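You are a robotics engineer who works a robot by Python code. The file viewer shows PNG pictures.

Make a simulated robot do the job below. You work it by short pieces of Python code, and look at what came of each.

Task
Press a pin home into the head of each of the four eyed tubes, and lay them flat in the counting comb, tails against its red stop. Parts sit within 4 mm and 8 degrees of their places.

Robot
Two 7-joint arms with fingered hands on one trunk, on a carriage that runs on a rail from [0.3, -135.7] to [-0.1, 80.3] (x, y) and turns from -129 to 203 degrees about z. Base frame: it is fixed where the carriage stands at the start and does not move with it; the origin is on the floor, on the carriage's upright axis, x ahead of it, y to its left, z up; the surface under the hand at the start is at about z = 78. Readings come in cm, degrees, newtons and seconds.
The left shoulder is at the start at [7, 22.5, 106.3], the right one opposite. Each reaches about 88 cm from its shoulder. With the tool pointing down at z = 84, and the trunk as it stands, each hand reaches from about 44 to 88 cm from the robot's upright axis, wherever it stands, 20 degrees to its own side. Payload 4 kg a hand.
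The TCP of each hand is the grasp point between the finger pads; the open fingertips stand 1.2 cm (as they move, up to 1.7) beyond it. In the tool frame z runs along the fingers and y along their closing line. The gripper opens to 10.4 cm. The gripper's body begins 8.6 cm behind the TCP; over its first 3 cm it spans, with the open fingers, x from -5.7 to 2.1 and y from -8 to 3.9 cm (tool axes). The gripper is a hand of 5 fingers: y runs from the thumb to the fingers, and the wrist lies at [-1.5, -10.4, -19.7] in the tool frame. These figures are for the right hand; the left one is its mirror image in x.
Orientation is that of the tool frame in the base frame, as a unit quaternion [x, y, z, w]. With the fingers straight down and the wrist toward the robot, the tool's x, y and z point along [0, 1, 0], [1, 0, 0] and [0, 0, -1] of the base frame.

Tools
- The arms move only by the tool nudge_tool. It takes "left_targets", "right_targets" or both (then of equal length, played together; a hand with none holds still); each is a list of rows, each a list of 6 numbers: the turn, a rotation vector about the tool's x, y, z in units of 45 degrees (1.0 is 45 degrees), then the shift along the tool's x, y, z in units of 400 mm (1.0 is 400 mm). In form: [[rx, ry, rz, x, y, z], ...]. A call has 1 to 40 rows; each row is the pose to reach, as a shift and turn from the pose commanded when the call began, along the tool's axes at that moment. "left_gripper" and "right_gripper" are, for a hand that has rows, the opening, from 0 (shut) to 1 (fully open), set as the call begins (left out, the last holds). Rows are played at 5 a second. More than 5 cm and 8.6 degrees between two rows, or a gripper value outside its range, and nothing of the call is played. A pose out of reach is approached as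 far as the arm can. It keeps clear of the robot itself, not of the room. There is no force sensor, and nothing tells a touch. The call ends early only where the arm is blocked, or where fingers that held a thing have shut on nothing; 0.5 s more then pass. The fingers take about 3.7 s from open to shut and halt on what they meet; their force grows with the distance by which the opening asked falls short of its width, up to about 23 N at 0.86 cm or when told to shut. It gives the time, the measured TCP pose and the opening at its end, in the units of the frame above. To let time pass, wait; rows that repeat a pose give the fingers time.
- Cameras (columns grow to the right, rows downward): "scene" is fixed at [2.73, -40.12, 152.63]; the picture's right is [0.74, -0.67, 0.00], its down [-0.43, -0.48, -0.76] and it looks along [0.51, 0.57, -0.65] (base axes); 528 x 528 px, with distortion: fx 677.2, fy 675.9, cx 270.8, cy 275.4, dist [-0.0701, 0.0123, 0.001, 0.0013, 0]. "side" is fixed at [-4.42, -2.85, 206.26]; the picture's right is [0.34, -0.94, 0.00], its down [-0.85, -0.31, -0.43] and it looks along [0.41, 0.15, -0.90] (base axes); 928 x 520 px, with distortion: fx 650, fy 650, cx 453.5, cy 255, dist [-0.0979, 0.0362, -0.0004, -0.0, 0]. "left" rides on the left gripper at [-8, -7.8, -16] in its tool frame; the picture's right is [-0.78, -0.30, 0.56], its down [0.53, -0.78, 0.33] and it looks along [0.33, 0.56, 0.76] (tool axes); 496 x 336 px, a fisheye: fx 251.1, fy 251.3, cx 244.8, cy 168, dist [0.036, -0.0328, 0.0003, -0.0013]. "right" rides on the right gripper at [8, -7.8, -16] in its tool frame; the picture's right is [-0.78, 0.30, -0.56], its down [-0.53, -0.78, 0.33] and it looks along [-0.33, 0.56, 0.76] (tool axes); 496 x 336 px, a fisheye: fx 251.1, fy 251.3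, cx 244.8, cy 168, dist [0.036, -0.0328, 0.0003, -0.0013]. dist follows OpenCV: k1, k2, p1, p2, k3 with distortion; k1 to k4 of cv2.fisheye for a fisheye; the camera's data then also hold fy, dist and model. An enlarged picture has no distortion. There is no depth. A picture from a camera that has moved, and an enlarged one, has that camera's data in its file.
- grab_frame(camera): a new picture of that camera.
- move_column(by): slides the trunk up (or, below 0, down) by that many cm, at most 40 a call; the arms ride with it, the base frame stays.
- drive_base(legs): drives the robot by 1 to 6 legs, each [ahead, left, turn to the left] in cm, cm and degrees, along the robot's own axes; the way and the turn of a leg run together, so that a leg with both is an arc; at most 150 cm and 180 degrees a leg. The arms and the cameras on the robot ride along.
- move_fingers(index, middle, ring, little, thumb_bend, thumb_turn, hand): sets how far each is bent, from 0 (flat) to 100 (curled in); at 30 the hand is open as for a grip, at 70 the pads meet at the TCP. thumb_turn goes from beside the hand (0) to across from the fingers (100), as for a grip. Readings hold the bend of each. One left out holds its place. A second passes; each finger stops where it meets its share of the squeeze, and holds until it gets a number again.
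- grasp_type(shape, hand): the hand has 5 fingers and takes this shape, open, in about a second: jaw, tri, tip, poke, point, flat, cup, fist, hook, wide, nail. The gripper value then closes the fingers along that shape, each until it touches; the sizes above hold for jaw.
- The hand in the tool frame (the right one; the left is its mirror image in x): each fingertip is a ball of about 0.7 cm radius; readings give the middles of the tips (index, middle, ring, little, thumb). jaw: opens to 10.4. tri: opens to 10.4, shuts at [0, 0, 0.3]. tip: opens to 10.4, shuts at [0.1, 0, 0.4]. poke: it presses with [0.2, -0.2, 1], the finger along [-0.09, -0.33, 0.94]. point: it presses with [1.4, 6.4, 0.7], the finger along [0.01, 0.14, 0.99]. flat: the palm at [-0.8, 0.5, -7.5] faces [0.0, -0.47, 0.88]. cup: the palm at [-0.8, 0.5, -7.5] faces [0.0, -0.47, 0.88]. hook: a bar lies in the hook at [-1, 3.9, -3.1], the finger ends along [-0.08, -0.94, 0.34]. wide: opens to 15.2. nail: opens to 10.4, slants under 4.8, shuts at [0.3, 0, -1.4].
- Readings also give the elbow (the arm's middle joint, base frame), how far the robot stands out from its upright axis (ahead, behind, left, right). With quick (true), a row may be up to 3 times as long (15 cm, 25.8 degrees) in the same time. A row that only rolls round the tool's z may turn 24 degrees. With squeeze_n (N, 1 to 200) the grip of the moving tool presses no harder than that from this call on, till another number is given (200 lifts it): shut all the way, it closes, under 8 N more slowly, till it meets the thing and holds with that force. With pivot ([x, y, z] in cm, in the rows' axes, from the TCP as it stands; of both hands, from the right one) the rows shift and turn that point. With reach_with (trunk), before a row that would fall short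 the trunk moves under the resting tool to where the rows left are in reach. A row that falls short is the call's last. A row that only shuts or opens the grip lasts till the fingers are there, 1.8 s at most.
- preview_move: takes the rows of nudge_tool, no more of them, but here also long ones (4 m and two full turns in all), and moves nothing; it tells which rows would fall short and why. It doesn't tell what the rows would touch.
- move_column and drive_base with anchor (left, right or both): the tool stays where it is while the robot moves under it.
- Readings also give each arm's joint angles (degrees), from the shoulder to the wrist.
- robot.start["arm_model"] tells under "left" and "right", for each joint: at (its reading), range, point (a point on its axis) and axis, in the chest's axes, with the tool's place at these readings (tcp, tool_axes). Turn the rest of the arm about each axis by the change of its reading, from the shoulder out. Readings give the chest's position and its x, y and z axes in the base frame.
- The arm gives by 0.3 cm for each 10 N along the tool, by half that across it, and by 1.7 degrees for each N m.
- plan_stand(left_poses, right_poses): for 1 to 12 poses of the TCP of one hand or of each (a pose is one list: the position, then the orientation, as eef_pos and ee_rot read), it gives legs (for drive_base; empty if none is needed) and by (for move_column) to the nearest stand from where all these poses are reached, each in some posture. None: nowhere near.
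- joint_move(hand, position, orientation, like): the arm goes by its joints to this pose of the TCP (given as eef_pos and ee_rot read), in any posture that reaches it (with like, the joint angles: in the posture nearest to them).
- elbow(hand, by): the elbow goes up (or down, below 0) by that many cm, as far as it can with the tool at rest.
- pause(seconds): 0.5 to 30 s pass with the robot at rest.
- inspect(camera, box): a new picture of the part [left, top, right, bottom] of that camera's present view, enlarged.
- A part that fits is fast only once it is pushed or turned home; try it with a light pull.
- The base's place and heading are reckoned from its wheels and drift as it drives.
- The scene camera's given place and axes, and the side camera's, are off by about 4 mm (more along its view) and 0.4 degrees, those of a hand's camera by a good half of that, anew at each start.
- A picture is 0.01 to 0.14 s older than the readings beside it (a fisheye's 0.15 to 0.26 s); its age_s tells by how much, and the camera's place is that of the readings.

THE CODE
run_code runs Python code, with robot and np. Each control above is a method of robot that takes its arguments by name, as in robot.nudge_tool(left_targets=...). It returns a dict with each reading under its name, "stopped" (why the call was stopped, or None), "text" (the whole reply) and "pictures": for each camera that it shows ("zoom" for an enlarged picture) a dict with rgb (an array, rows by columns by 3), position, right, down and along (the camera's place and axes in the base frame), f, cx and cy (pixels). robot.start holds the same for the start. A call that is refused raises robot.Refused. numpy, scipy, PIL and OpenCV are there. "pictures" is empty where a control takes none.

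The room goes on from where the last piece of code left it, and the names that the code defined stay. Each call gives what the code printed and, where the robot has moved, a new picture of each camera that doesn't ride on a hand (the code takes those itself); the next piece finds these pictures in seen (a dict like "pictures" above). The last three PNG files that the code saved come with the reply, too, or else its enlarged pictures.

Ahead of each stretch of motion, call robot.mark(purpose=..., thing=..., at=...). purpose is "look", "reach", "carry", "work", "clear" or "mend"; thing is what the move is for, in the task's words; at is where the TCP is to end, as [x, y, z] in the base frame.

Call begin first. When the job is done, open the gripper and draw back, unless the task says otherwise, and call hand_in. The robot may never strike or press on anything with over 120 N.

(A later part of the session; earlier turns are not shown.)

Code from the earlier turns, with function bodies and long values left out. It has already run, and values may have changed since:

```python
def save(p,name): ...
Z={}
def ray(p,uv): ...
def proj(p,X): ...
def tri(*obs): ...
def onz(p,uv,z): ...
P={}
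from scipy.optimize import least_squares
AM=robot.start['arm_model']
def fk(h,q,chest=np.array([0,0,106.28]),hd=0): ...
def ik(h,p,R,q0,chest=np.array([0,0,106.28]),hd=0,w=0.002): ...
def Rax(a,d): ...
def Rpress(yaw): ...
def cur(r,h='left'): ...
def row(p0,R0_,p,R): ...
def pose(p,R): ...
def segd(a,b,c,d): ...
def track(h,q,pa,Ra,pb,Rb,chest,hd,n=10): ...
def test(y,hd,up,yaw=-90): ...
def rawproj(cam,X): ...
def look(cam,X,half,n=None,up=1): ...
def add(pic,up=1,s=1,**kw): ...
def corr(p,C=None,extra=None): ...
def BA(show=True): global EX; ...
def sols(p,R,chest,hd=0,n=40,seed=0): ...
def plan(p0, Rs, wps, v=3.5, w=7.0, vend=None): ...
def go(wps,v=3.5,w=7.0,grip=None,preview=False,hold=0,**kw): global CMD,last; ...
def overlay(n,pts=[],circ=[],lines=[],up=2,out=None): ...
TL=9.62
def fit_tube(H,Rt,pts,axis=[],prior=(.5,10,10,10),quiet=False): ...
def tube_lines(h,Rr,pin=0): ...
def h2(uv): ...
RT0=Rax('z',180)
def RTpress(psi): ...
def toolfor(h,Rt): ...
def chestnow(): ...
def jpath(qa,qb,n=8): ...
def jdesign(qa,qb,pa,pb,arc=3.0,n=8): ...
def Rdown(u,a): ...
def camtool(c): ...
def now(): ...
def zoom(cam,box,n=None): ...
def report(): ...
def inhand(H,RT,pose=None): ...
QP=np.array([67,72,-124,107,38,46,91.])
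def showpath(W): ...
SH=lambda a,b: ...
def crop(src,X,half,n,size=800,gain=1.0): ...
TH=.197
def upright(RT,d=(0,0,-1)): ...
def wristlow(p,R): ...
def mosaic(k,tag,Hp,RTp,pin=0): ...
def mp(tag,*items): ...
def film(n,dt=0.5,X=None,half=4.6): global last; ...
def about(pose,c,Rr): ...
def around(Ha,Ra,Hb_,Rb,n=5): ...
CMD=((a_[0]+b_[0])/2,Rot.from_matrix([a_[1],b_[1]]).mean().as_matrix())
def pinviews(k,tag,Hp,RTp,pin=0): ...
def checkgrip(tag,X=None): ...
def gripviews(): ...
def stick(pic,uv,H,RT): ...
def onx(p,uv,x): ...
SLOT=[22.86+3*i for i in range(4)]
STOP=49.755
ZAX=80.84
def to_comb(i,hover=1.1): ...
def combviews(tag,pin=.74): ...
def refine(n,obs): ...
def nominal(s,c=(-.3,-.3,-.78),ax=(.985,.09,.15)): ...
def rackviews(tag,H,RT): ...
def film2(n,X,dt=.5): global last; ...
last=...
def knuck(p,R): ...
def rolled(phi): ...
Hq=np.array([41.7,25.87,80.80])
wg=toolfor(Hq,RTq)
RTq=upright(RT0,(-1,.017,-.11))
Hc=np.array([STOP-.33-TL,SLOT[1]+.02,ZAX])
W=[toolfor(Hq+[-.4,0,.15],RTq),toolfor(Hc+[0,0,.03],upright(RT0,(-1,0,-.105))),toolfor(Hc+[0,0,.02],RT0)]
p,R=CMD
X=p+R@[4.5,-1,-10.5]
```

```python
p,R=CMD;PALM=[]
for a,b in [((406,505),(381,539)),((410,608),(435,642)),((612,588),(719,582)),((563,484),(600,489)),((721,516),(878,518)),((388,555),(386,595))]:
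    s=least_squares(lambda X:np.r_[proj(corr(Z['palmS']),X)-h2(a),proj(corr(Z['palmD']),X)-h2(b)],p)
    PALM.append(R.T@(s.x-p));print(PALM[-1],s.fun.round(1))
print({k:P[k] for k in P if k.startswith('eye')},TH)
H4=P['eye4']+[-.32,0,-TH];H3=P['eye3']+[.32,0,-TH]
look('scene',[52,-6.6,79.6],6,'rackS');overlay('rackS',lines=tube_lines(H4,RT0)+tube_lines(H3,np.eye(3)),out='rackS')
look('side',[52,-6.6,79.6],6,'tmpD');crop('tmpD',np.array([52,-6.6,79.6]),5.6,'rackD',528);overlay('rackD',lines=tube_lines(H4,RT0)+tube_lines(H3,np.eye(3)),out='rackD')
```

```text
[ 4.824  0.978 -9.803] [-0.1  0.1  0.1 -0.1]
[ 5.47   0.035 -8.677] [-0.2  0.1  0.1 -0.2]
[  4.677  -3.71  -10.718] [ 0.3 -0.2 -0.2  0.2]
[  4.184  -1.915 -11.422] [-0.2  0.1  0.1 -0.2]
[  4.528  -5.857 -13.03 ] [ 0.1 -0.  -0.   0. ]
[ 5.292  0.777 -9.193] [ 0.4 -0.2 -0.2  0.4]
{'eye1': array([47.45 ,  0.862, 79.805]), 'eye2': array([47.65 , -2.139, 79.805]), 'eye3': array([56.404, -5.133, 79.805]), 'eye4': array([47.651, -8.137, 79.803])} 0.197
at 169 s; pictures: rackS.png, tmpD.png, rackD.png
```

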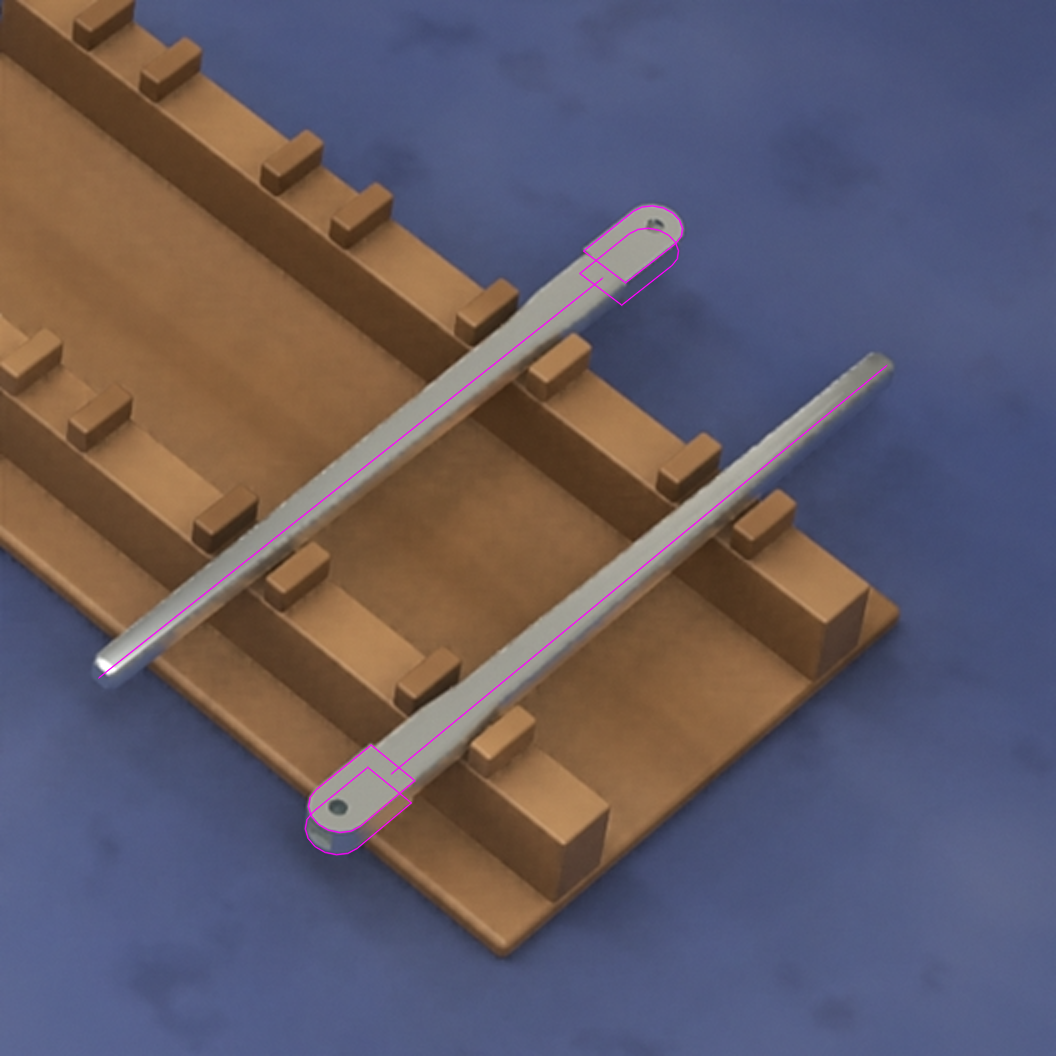

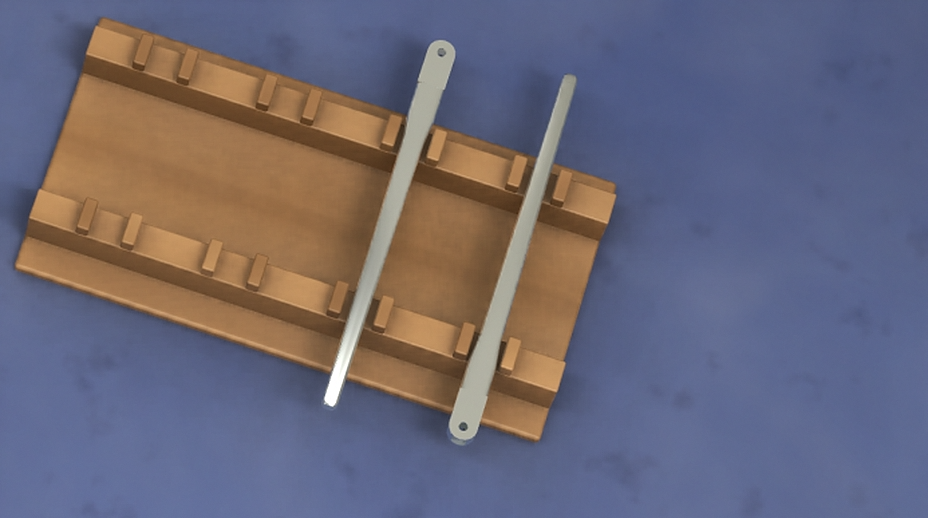

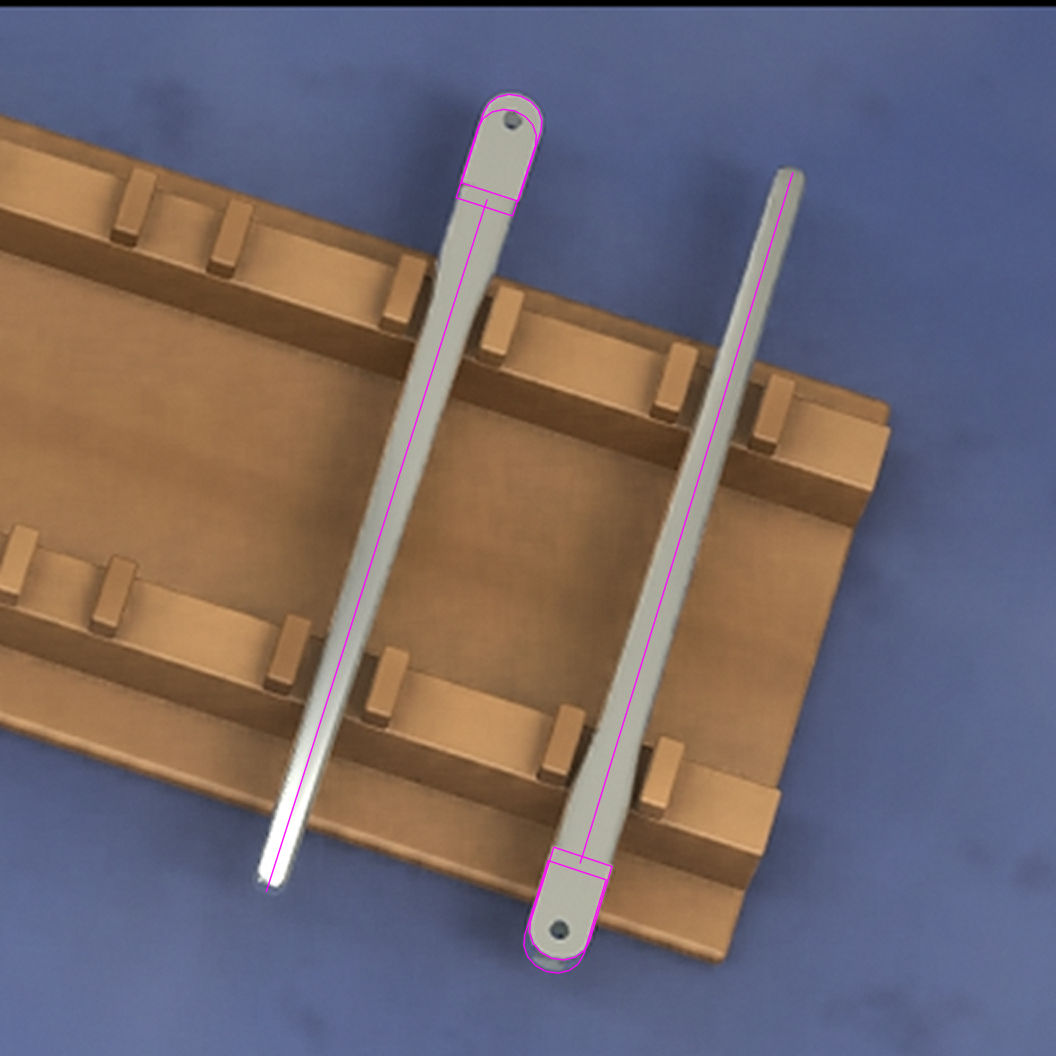

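```python
HT,RTT=nominal(5.5)
pg,Rg=toolfor(H4,RT0@Rax('x',-6));knuck(pg,Rg)
qn=ik('left',*CMD,np.array(last['left_joint angles']),chestnow())[0]
ph=pg+[0,0,3.0]
qb,e=ik('left',ph,Rg,np.array([83,8,-113,71,85,-102,157.]),chestnow());print(qb,e)
W=jdesign(qn,qb,CMD[0],ph,arc=3)+[(ph,Rg),(pg+[0,0,.9],Rg)]
showpath(W)
go(W+[(pg,Rg)],v=3,w=6.5,preview=True)
print(AM['left']['range'])
```

```text
iDIP [53.43 -5.64 79.74] [52.08 -5.84 79.98]
iPIP [53.68 -4.15 81.71] [52.17 -4.38 81.94]
mPIP [52.44 -5.64 81.37] [50.91 -5.88 81.63]
rPIP [50.85 -6.32 81.98] [49.41 -6.69 82.27]
lPIP [49.38 -7.6  83.26] [48.04 -7.95 83.5 ]
tIP [ 53.77 -10.79  79.84] [ 52.05 -10.79  80.12]
[  82.32    -4.876 -113.067   59.18    87.037 -109.824  157.702] 0.0003729730522109
[45.5 21.8 83.9] mouth [40.4 22.  84.7] palm [41.2 21.9 92.8] cam [56.2 14.3 98.3] wr [ 47.5  11.7 103.7]
[46.5 17.6 84.7] mouth [41.4 18.  85.7] palm [42.4 17.8 93.7] cam [57.2  9.5 98.9] wr [ 48.6   7.3 104.4]
[47.4 13.3 85.2] mouth [42.5 13.9 86.3] palm [43.6 13.6 94.3] cam [58.2  4.7 99. ] wr [ 49.6   2.7 104.7]
[48.4  9.1 85.3] mouth [43.5  9.7 86.5] palm [44.7  9.2 94.4] cam [59.2 -0.  98.7] wr [ 50.7  -2.  104.5]
[49.4  4.9 85. ] mouth [44.5  5.4 86.2] palm [45.7  4.7 94.1] cam [60.3 -4.6 98.2] wr [ 51.7  -6.8 103.9]
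[50.4  0.7 84.3] mouth [45.4  1.  85.5] palm [46.6  0.1 93.4] cam [61.4 -8.8 97.4] wr [ 52.8 -11.5 102.9]
[51.4 -3.6 83.3] mouth [46.4 -3.5 84.3] palm [47.3 -4.5 92.2] cam [ 62.4 -12.7  96.6] wr [ 53.9 -15.9 101.7]
[52.4 -7.8 81.9] mouth [47.3 -8.1 82.6] palm [47.9 -9.1 90.6] cam [ 63.4 -16.1  95.7] wr [ 54.8 -20.  100.4]
[52.4 -7.8 79.8] mouth [47.3 -8.1 80.5] palm [47.9 -9.1 88.5] cam [ 63.4 -16.1  93.6] wr [ 54.8 -20.   98.3]
15 every row is in reach
left fingertips at the last pose, as now bent (base frame): [[52.8, -6.5, 80.3], [52.3, -8.7, 83.6], [50.8, -9.2, 84.6], [49.9, -9.6, 85.4], [53.0, -9.4, 80.2]]
[[-66.0, 170.0], [-23.0, 147.0], [-147.0, 147.0], [2.0, 144.0], [-164.0, 164.0], [-115.0, 115.0], [-172.0, 172.0]]
at 169 s; pictures: scene, side
```

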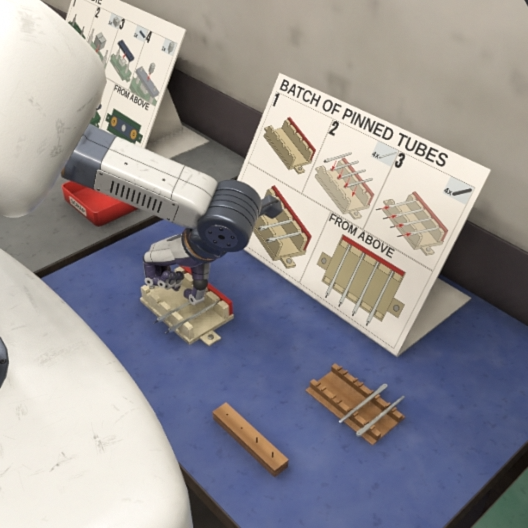

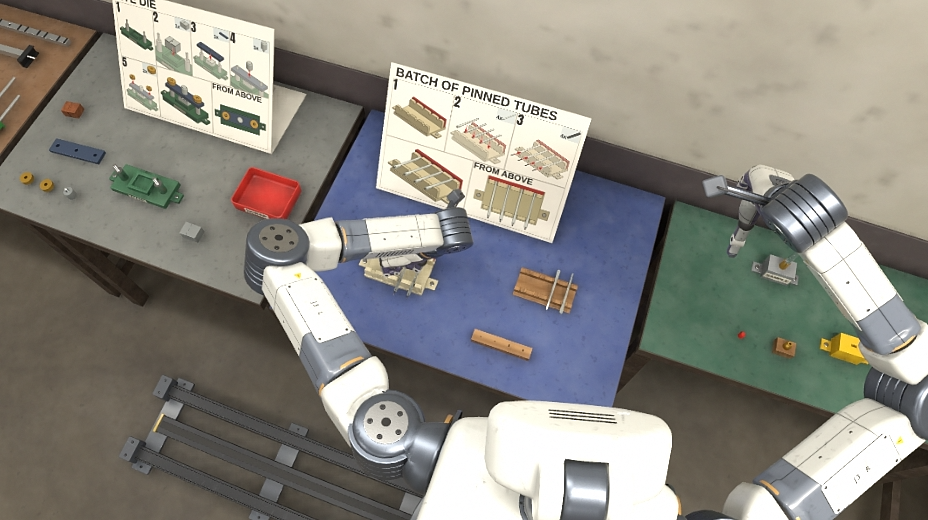

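```python
for n,uv in [('Lc2j',(381,104)),('Lc2h',(373,126)),('Lc2l',(407,186)),('Lc2',(171,225)),('Lr2',(401,196))]:
    c=Z[n];o,d=ray(corr(c),h2(uv));tp,tR=c['tool'][0],c['tool'][1]
    o=tR.T@(o-tp);d=tR.T@d
    X=o+d*(-1.0-o[0])/d[0];print(n,X,pg+Rg@X-[0,0,.68])
```

```text
Lc2j [-1.     2.972 -1.881] [53.391 -4.923 80.252]
Lc2h [-1.     2.958 -1.938] [53.4   -4.942 80.307]
Lc2l [-1.     2.27  -1.507] [53.398 -5.584 79.811]
Lc2 [-1.     2.1   -1.653] [53.435 -5.765 79.937]
Lr2 [-1.     2.062 -1.668] [53.441 -5.805 79.949]
at 169 s; pictures: none, as the robot has not moved
```

```python
robot.mark(purpose='reach',thing='third eyed tube',at=[float(x) for x in pg])
go(W,v=3,w=6.5,hold=2)
rackviews('r4',H4,RT0)
```

```text
t 172.2 stopped None pos [52.503 -7.975 79.782] err [ 0.111 -0.174 -0.029] [0.1  0.09 0.2 ] w 1.32
  q [74.8, -4.5, -104.1, 55.7, 75.1, -113.8, 155.7] elb [39.39, 6.03, 108.99] chest z 118.21 tips [[-0.31, 1.39, -1.31], [0.88, -0.39, -4.61], [-0.21, -1.53, -1.53]]
at 172 s; pictures: scene, side, Sr4.png, Lr4.png
```

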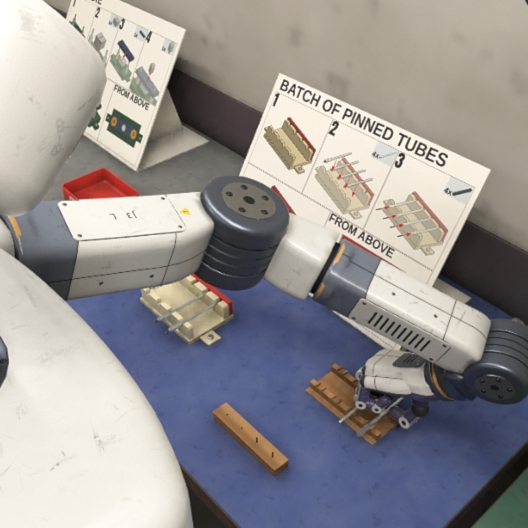

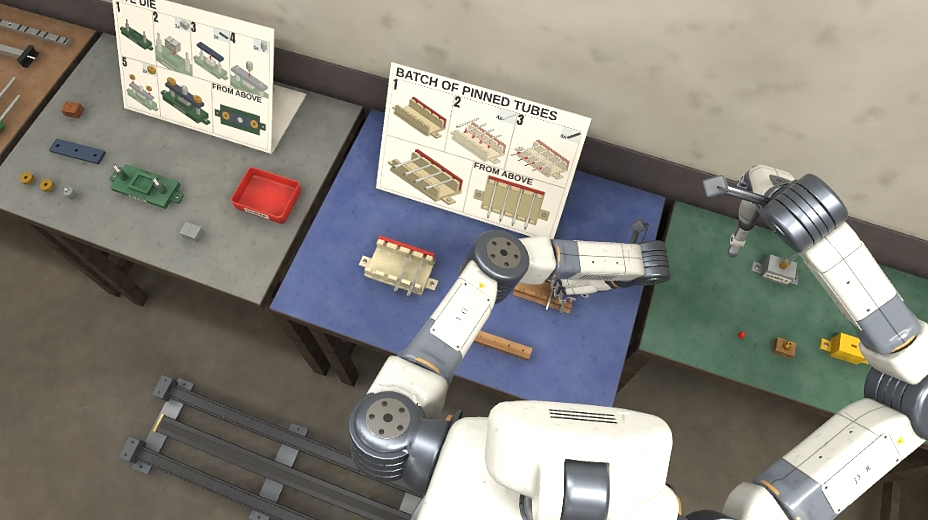

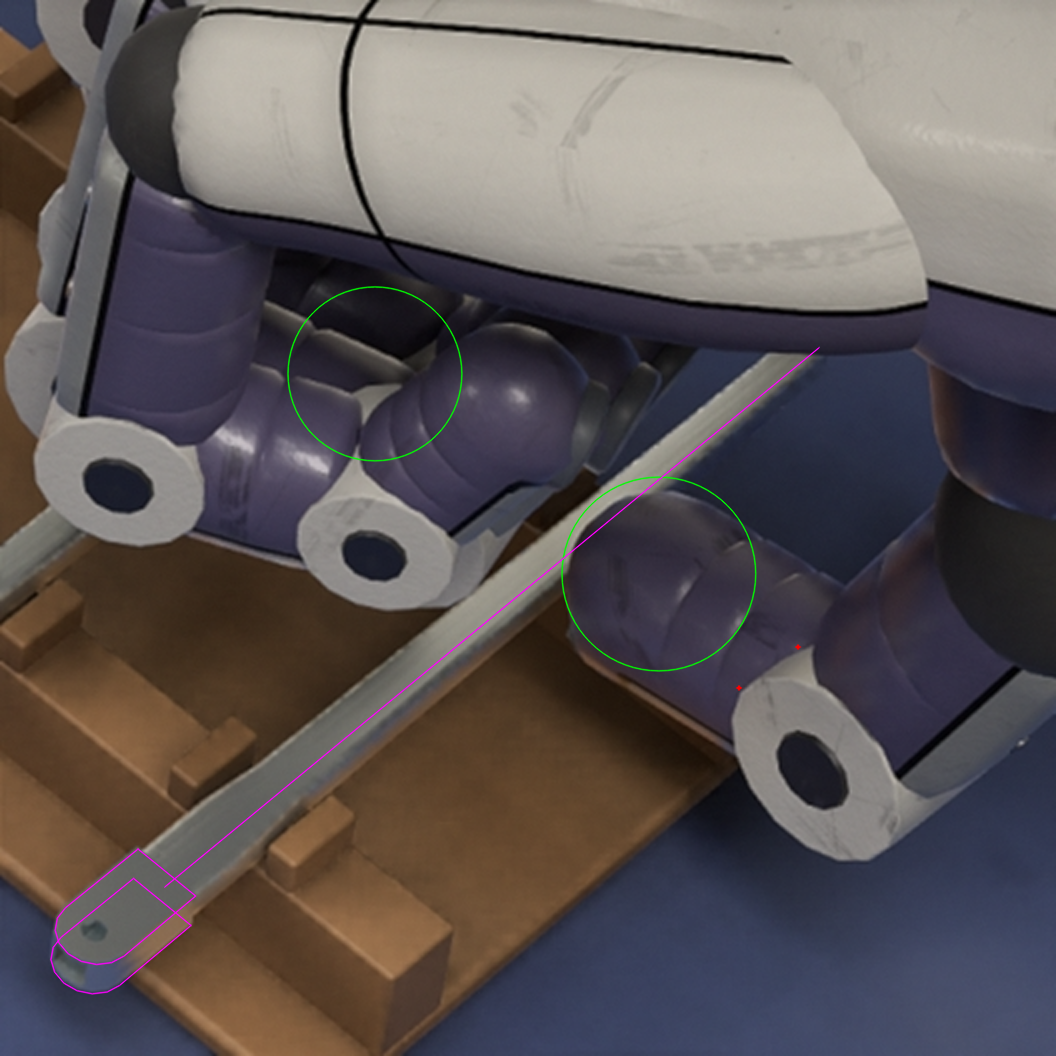

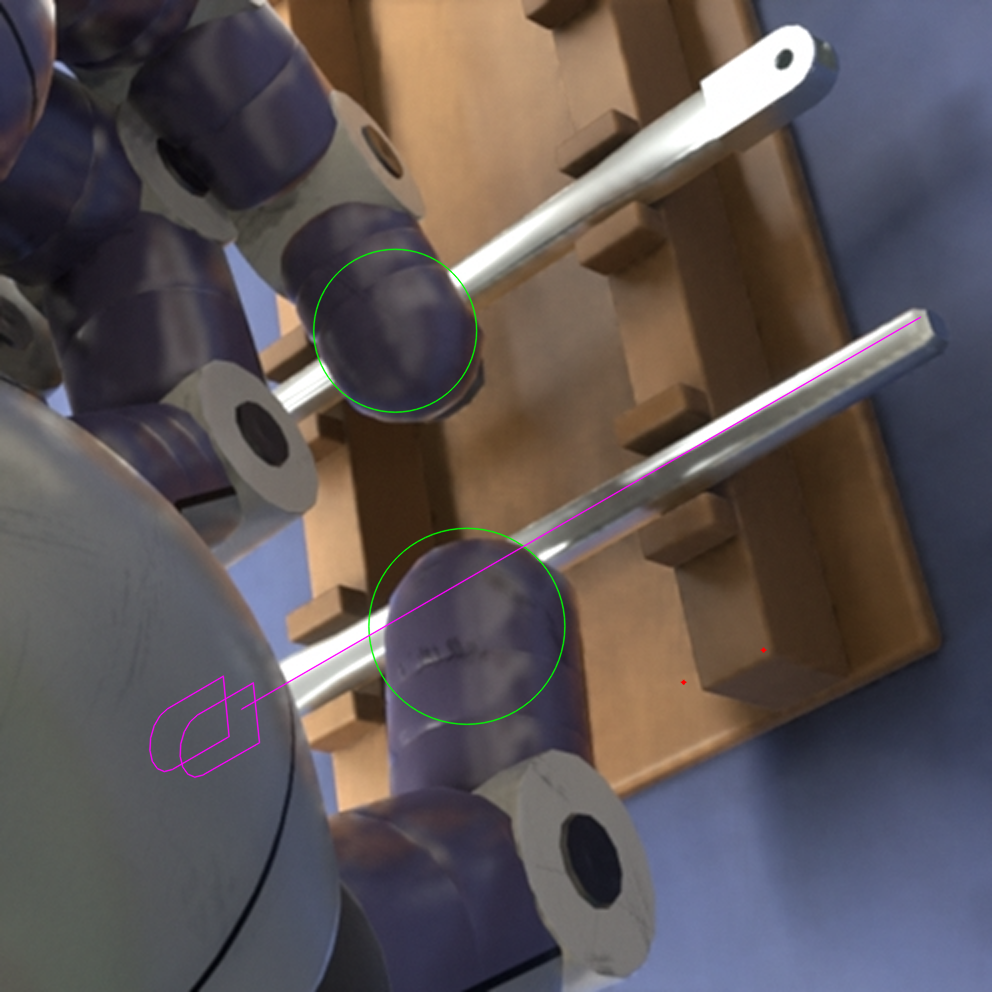

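```python
go([(pg+[0,0.02,.0],Rg)],v=.4)
go([CMD],grip=0.0,squeeze_n=3.5)
rackviews('r4a',H4,RT0)
```

```text
t 173.6 stopped None pos [52.425 -7.784 78.921] err [ 0.034 -0.002  0.01 ] [0.2  0.1  0.22] w 1.32
  q [72.4, -4.4, -101.5, 54.6, 71.2, -114.5, 154.7] elb [38.81, 5.72, 107.63] chest z 118.25 tips [[-0.31, 1.39, -1.31], [0.88, -0.39, -4.61], [-0.21, -1.53, -1.53]]
t 174.7 stopped None pos [52.406 -7.78  79.015] err [0.015 0.001 0.103] [0.1  0.1  0.23] w 0.12
  q [72.4, -4.4, -101.5, 54.7, 71.2, -114.6, 154.7] elb [39.23, 5.87, 107.64] chest z 118.25 tips [[-0.36, 0.54, -1.38], [0.88, -0.44, -5.21], [-0.22, -1.1, -1.44]]
at 175 s; pictures: scene, side, Sr4a.png, Lr4a.png
```

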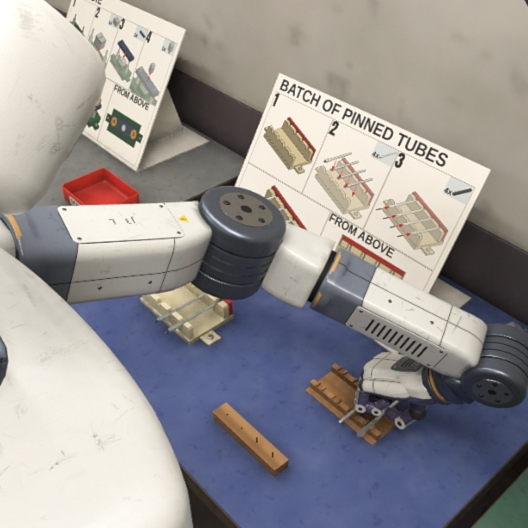

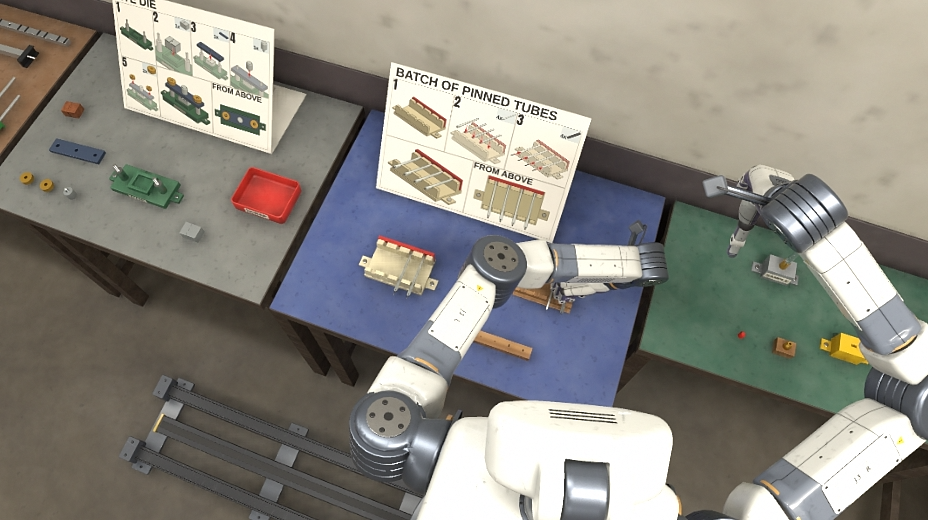

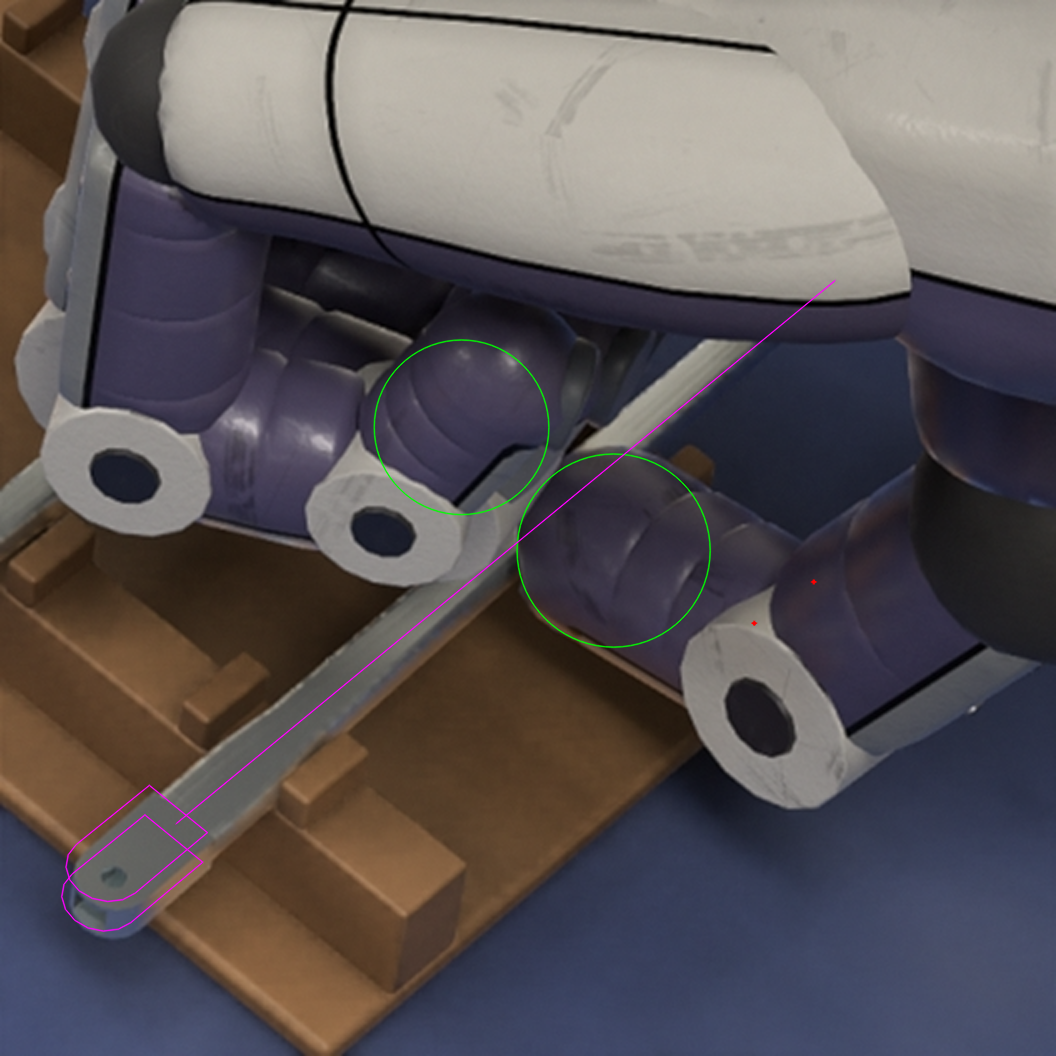

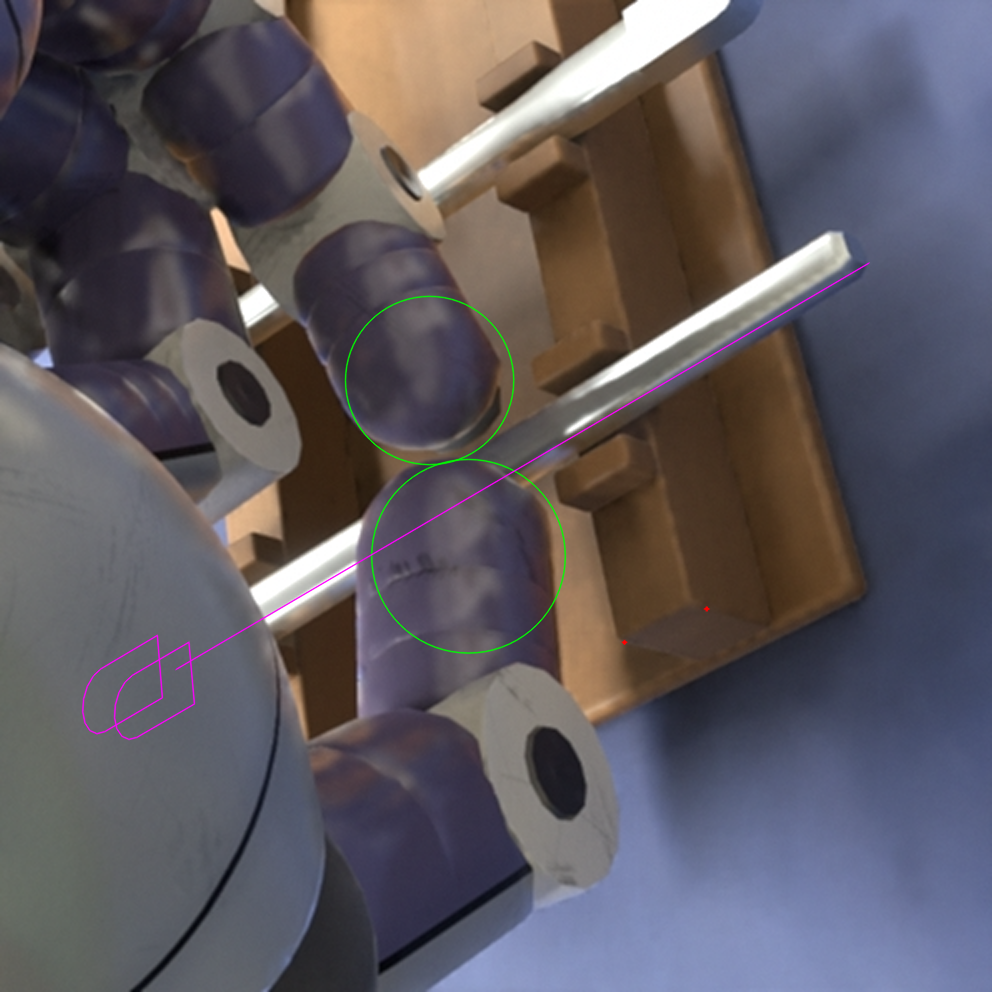

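```python
PSI=-110
HT,RTT=nominal(5.45,c=(-.3,-.35,-.68),ax=(.99,.09,.11))
pp,Rp=toolfor(P['pin3t']+[0,0,1.6],RTpress(PSI))
robot.mark(purpose='carry',thing='third eyed tube',at=[float(x) for x in pp-[0,0,1.1]])
go([(CMD[0]+[0,0,.7],CMD[1]),toolfor(H4+[0,0.3,2.8],RT0)],v=.8,hold=0)
Hp,RTp=CMD[0]+CMD[1]@HT,CMD[1]@RTT
rackviews('r4b',Hp,RTp)
up=(CMD[0]+[0,0,.8],CMD[1]); qn=ik('left',*up,np.array(last['left_joint angles']),chestnow())[0]
qb,e=ik('left',pp,Rp,QP,chestnow());print(qb,e)
W=[up]+jdesign(qn,qb,up[0],pp)+[(pp,Rp),(pp-[0,0,1.1],Rp)]
showpath(W);go(W,w=7,v=2.2,hold=1,preview=True)
```

```text
t 176.3 stopped None pos [52.467 -7.673 81.815] err [ 0.089 -0.151  0.051] [-0.08  0.07  0.2 ] w 0.04
  q [78.5, 1.8, -102.9, 66.6, 78.4, -110.4, 159.9] elb [40.1, 9.44, 111.14] chest z 118.2 tips [[-0.5, 0.47, -1.3], [0.92, -0.43, -5.42], [-0.22, -1.1, -1.44]]
[  71.991   63.656 -126.567  109.73    39.095   37.139  102.892] 0.00025999575312853963
[52.4 -7.5 82.6] mouth [47.3 -7.8 83.2] palm [47.5 -8.  91.2] cam [ 62.8 -14.4  97.6] wr [ 54.  -17.8 102.3]
[50.5 -6.7 84.5] mouth [45.6 -5.1 84.9] palm [46.  -3.4 92.6] cam [ 58.2 -12.9 101.2] wr [ 49.  -11.9 106.1]
[48.5 -5.9 86. ] mouth [44.2 -3.2 85.5] palm [44.8  0.6 92.5] cam [ 54.   -8.6 104.5] wr [ 45.2  -4.2 108. ]
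[46.6 -5.  87.1] mouth [42.8 -2.1 85.5] palm [43.5  3.4 91.2] cam [ 50.5  -3.  106.2] wr [ 42.2   3.4 107.3]
[44.7 -4.2 87.9] mouth [41.4 -1.5 85.1] palm [42.1  5.2 89.2] cam [ 47.1   2.5 106.1] wr [ 39.4   9.6 104.7]
[42.8 -3.4 88.3] mouth [40.  -1.2 84.6] palm [40.8  6.3 87.2] cam [ 43.7   7.1 104.7] wr [ 36.9  14.1 100.9]
[40.9 -2.5 88.3] mouth [38.8 -0.9 83.9] palm [40.   6.9 85.4] cam [ 40.6  10.7 102.7] wr [35.  17.3 96.8]
[38.9 -1.7 88. ] mouth [37.8 -0.5 83.1] palm [39.6  7.2 83.7] cam [ 37.9  13.4 100.3] wr [34.1 19.6 92.7]
[37.  -0.9 87.2] mouth [36.9 -0.1 82.2] palm [39.5  7.4 82.4] cam [35.7 15.6 97.6] wr [34.1 21.2 88.9]
[37.  -0.9 86.1] mouth [36.9 -0.1 81.1] palm [39.5  7.4 81.3] cam [35.7 15.6 96.5] wr [34.1 21.2 87.8]
24 every row is in reach
left fingertips at the last pose, as now bent (base frame): [[38.0, 0.2, 86.7], [38.5, 4.4, 85.8], [38.5, 5.4, 84.4], [38.5, 6.1, 83.2], [36.5, 0.9, 86.6]]
at 176 s; pictures: scene, side, Sr4b.png, Lr4b.png
```

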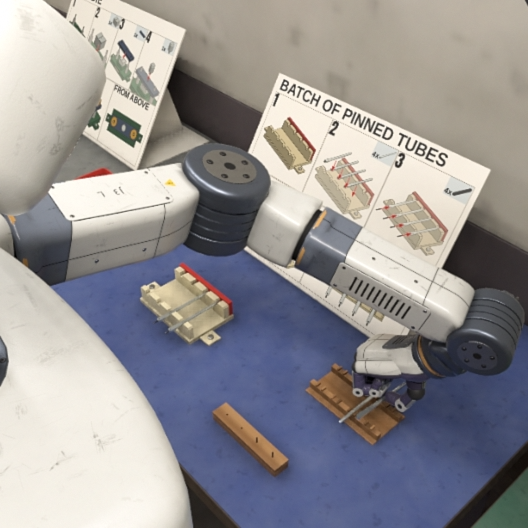

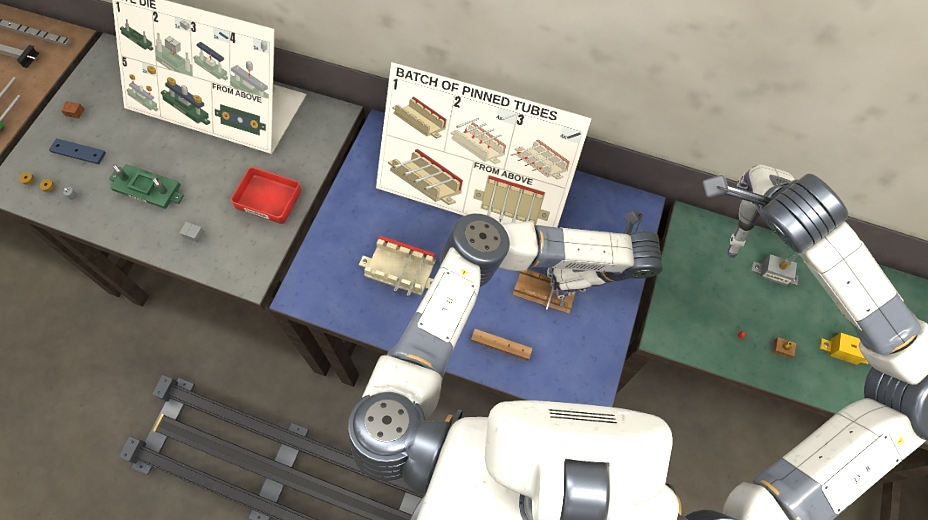

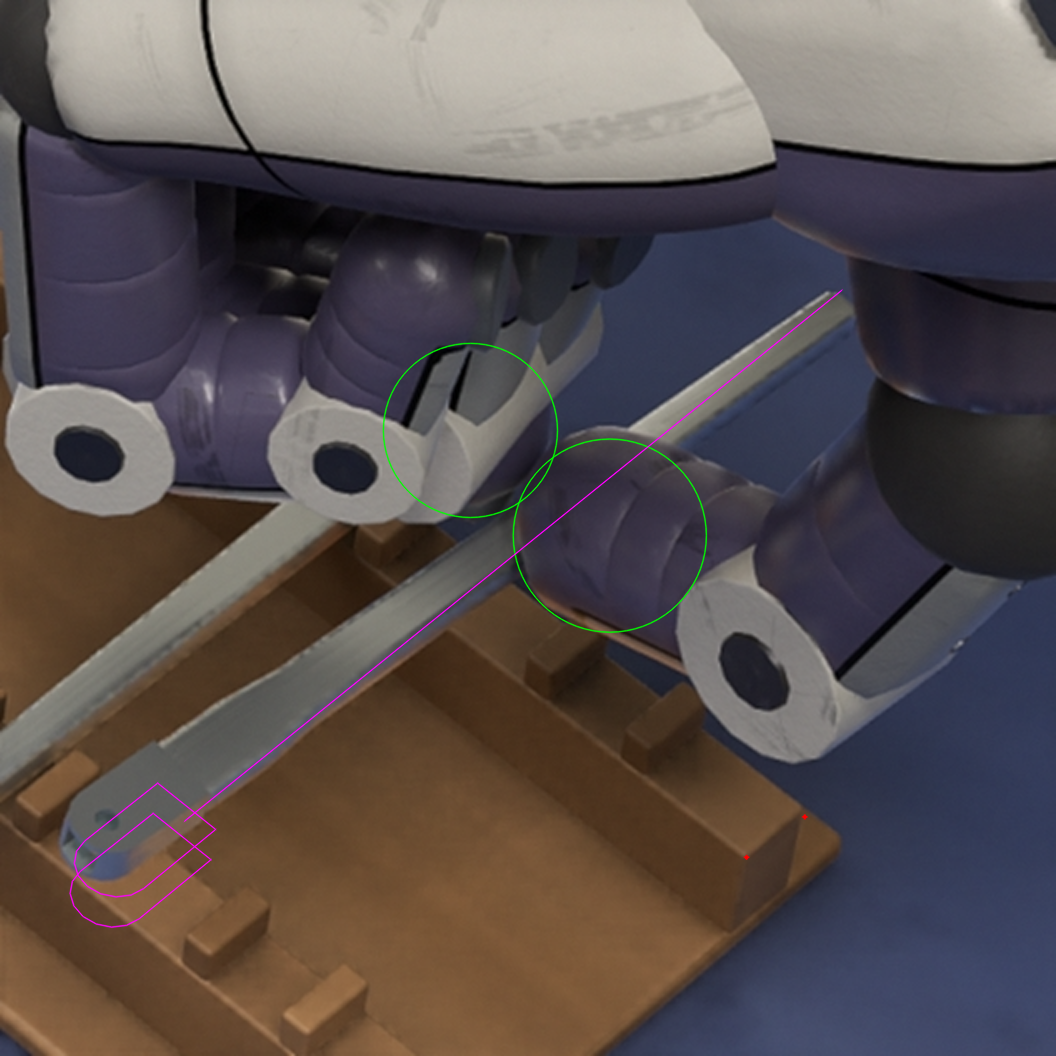

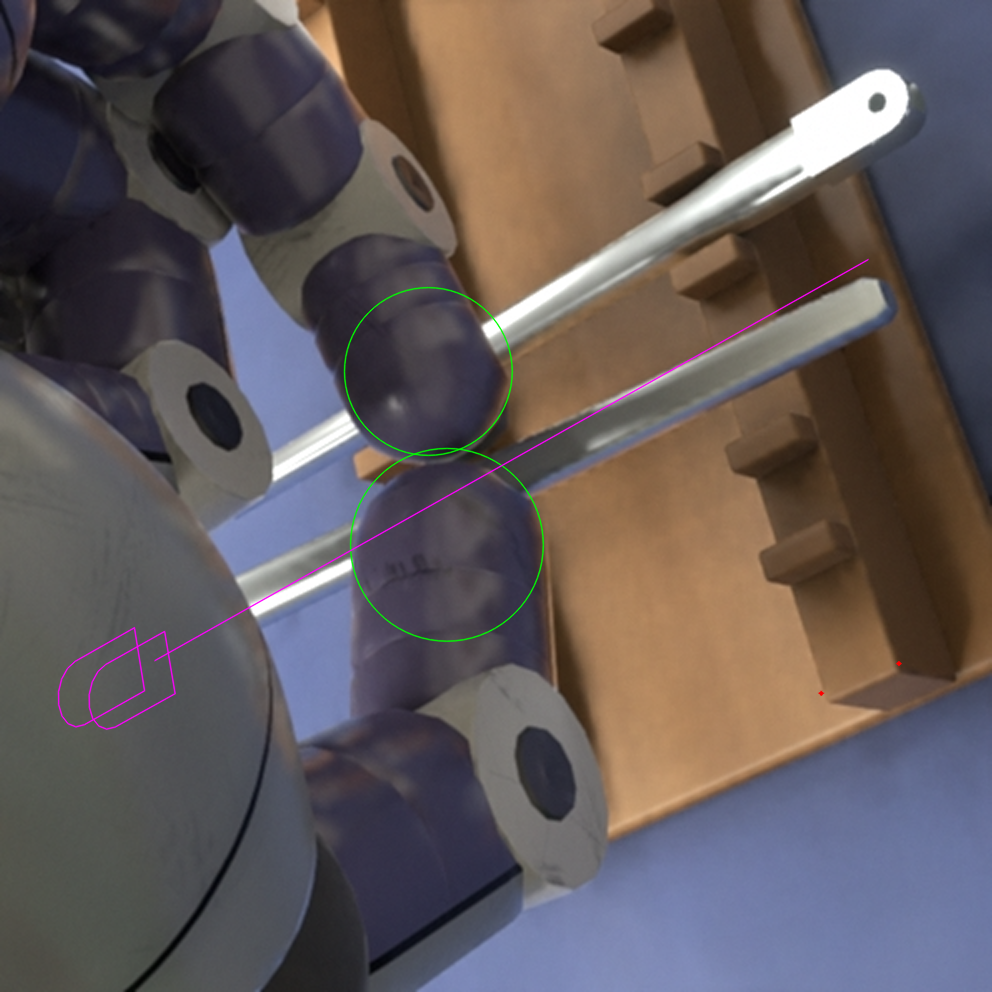

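```python
PSI=-106
HT,RTT=nominal(5.45,c=(-.3,-.36,-.66),ax=(.99,.12,.07))
pp,Rp=toolfor(P['pin3t']+[0,0,1.6],RTpress(PSI))
qb,e=ik('left',pp,Rp,QP,chestnow());print(qb,e)
W=[up]+jdesign(qn,qb,up[0],pp)+[(pp,Rp),(pp-[0,0,1.15],Rp)]
print(wristlow(*W[-1]))
robot.mark(purpose='carry',thing='third eyed tube',at=[float(x) for x in W[-1][0]])
go(W,w=7,v=2.2,hold=1)
Hp,RTp=CMD[0]+CMD[1]@HT,CMD[1]@RTT
pinviews(3,'p3a',Hp,RTp)
```

```text
[  68.236   64.97  -124.026  111.276   44.716   36.288   99.285] 0.00016825051975765233
(array([  52.,   67., -106.,  109.,   33.,   33.,  108.]), array([32.557, 21.032, 87.264]), array([-0.917, -0.309, -0.253]), np.float64(82.49980454940594))
t 181.4 stopped None pos [36.957 -1.    86.283] err [-0.119 -0.159  0.179] [0.29 0.11 0.06] w 0.0
  q [66.6, 63.9, -123.5, 109.6, 44.8, 37.0, 98.8] elb [21.79, 40.28, 110.82] chest z 118.23 tips [[-0.35, 0.52, -1.41], [0.92, -0.43, -5.42], [-0.35, -0.96, -1.57]]
at 181 s; pictures: scene, side, Sp3a.png, Mp3a.png, Op3a.png
```

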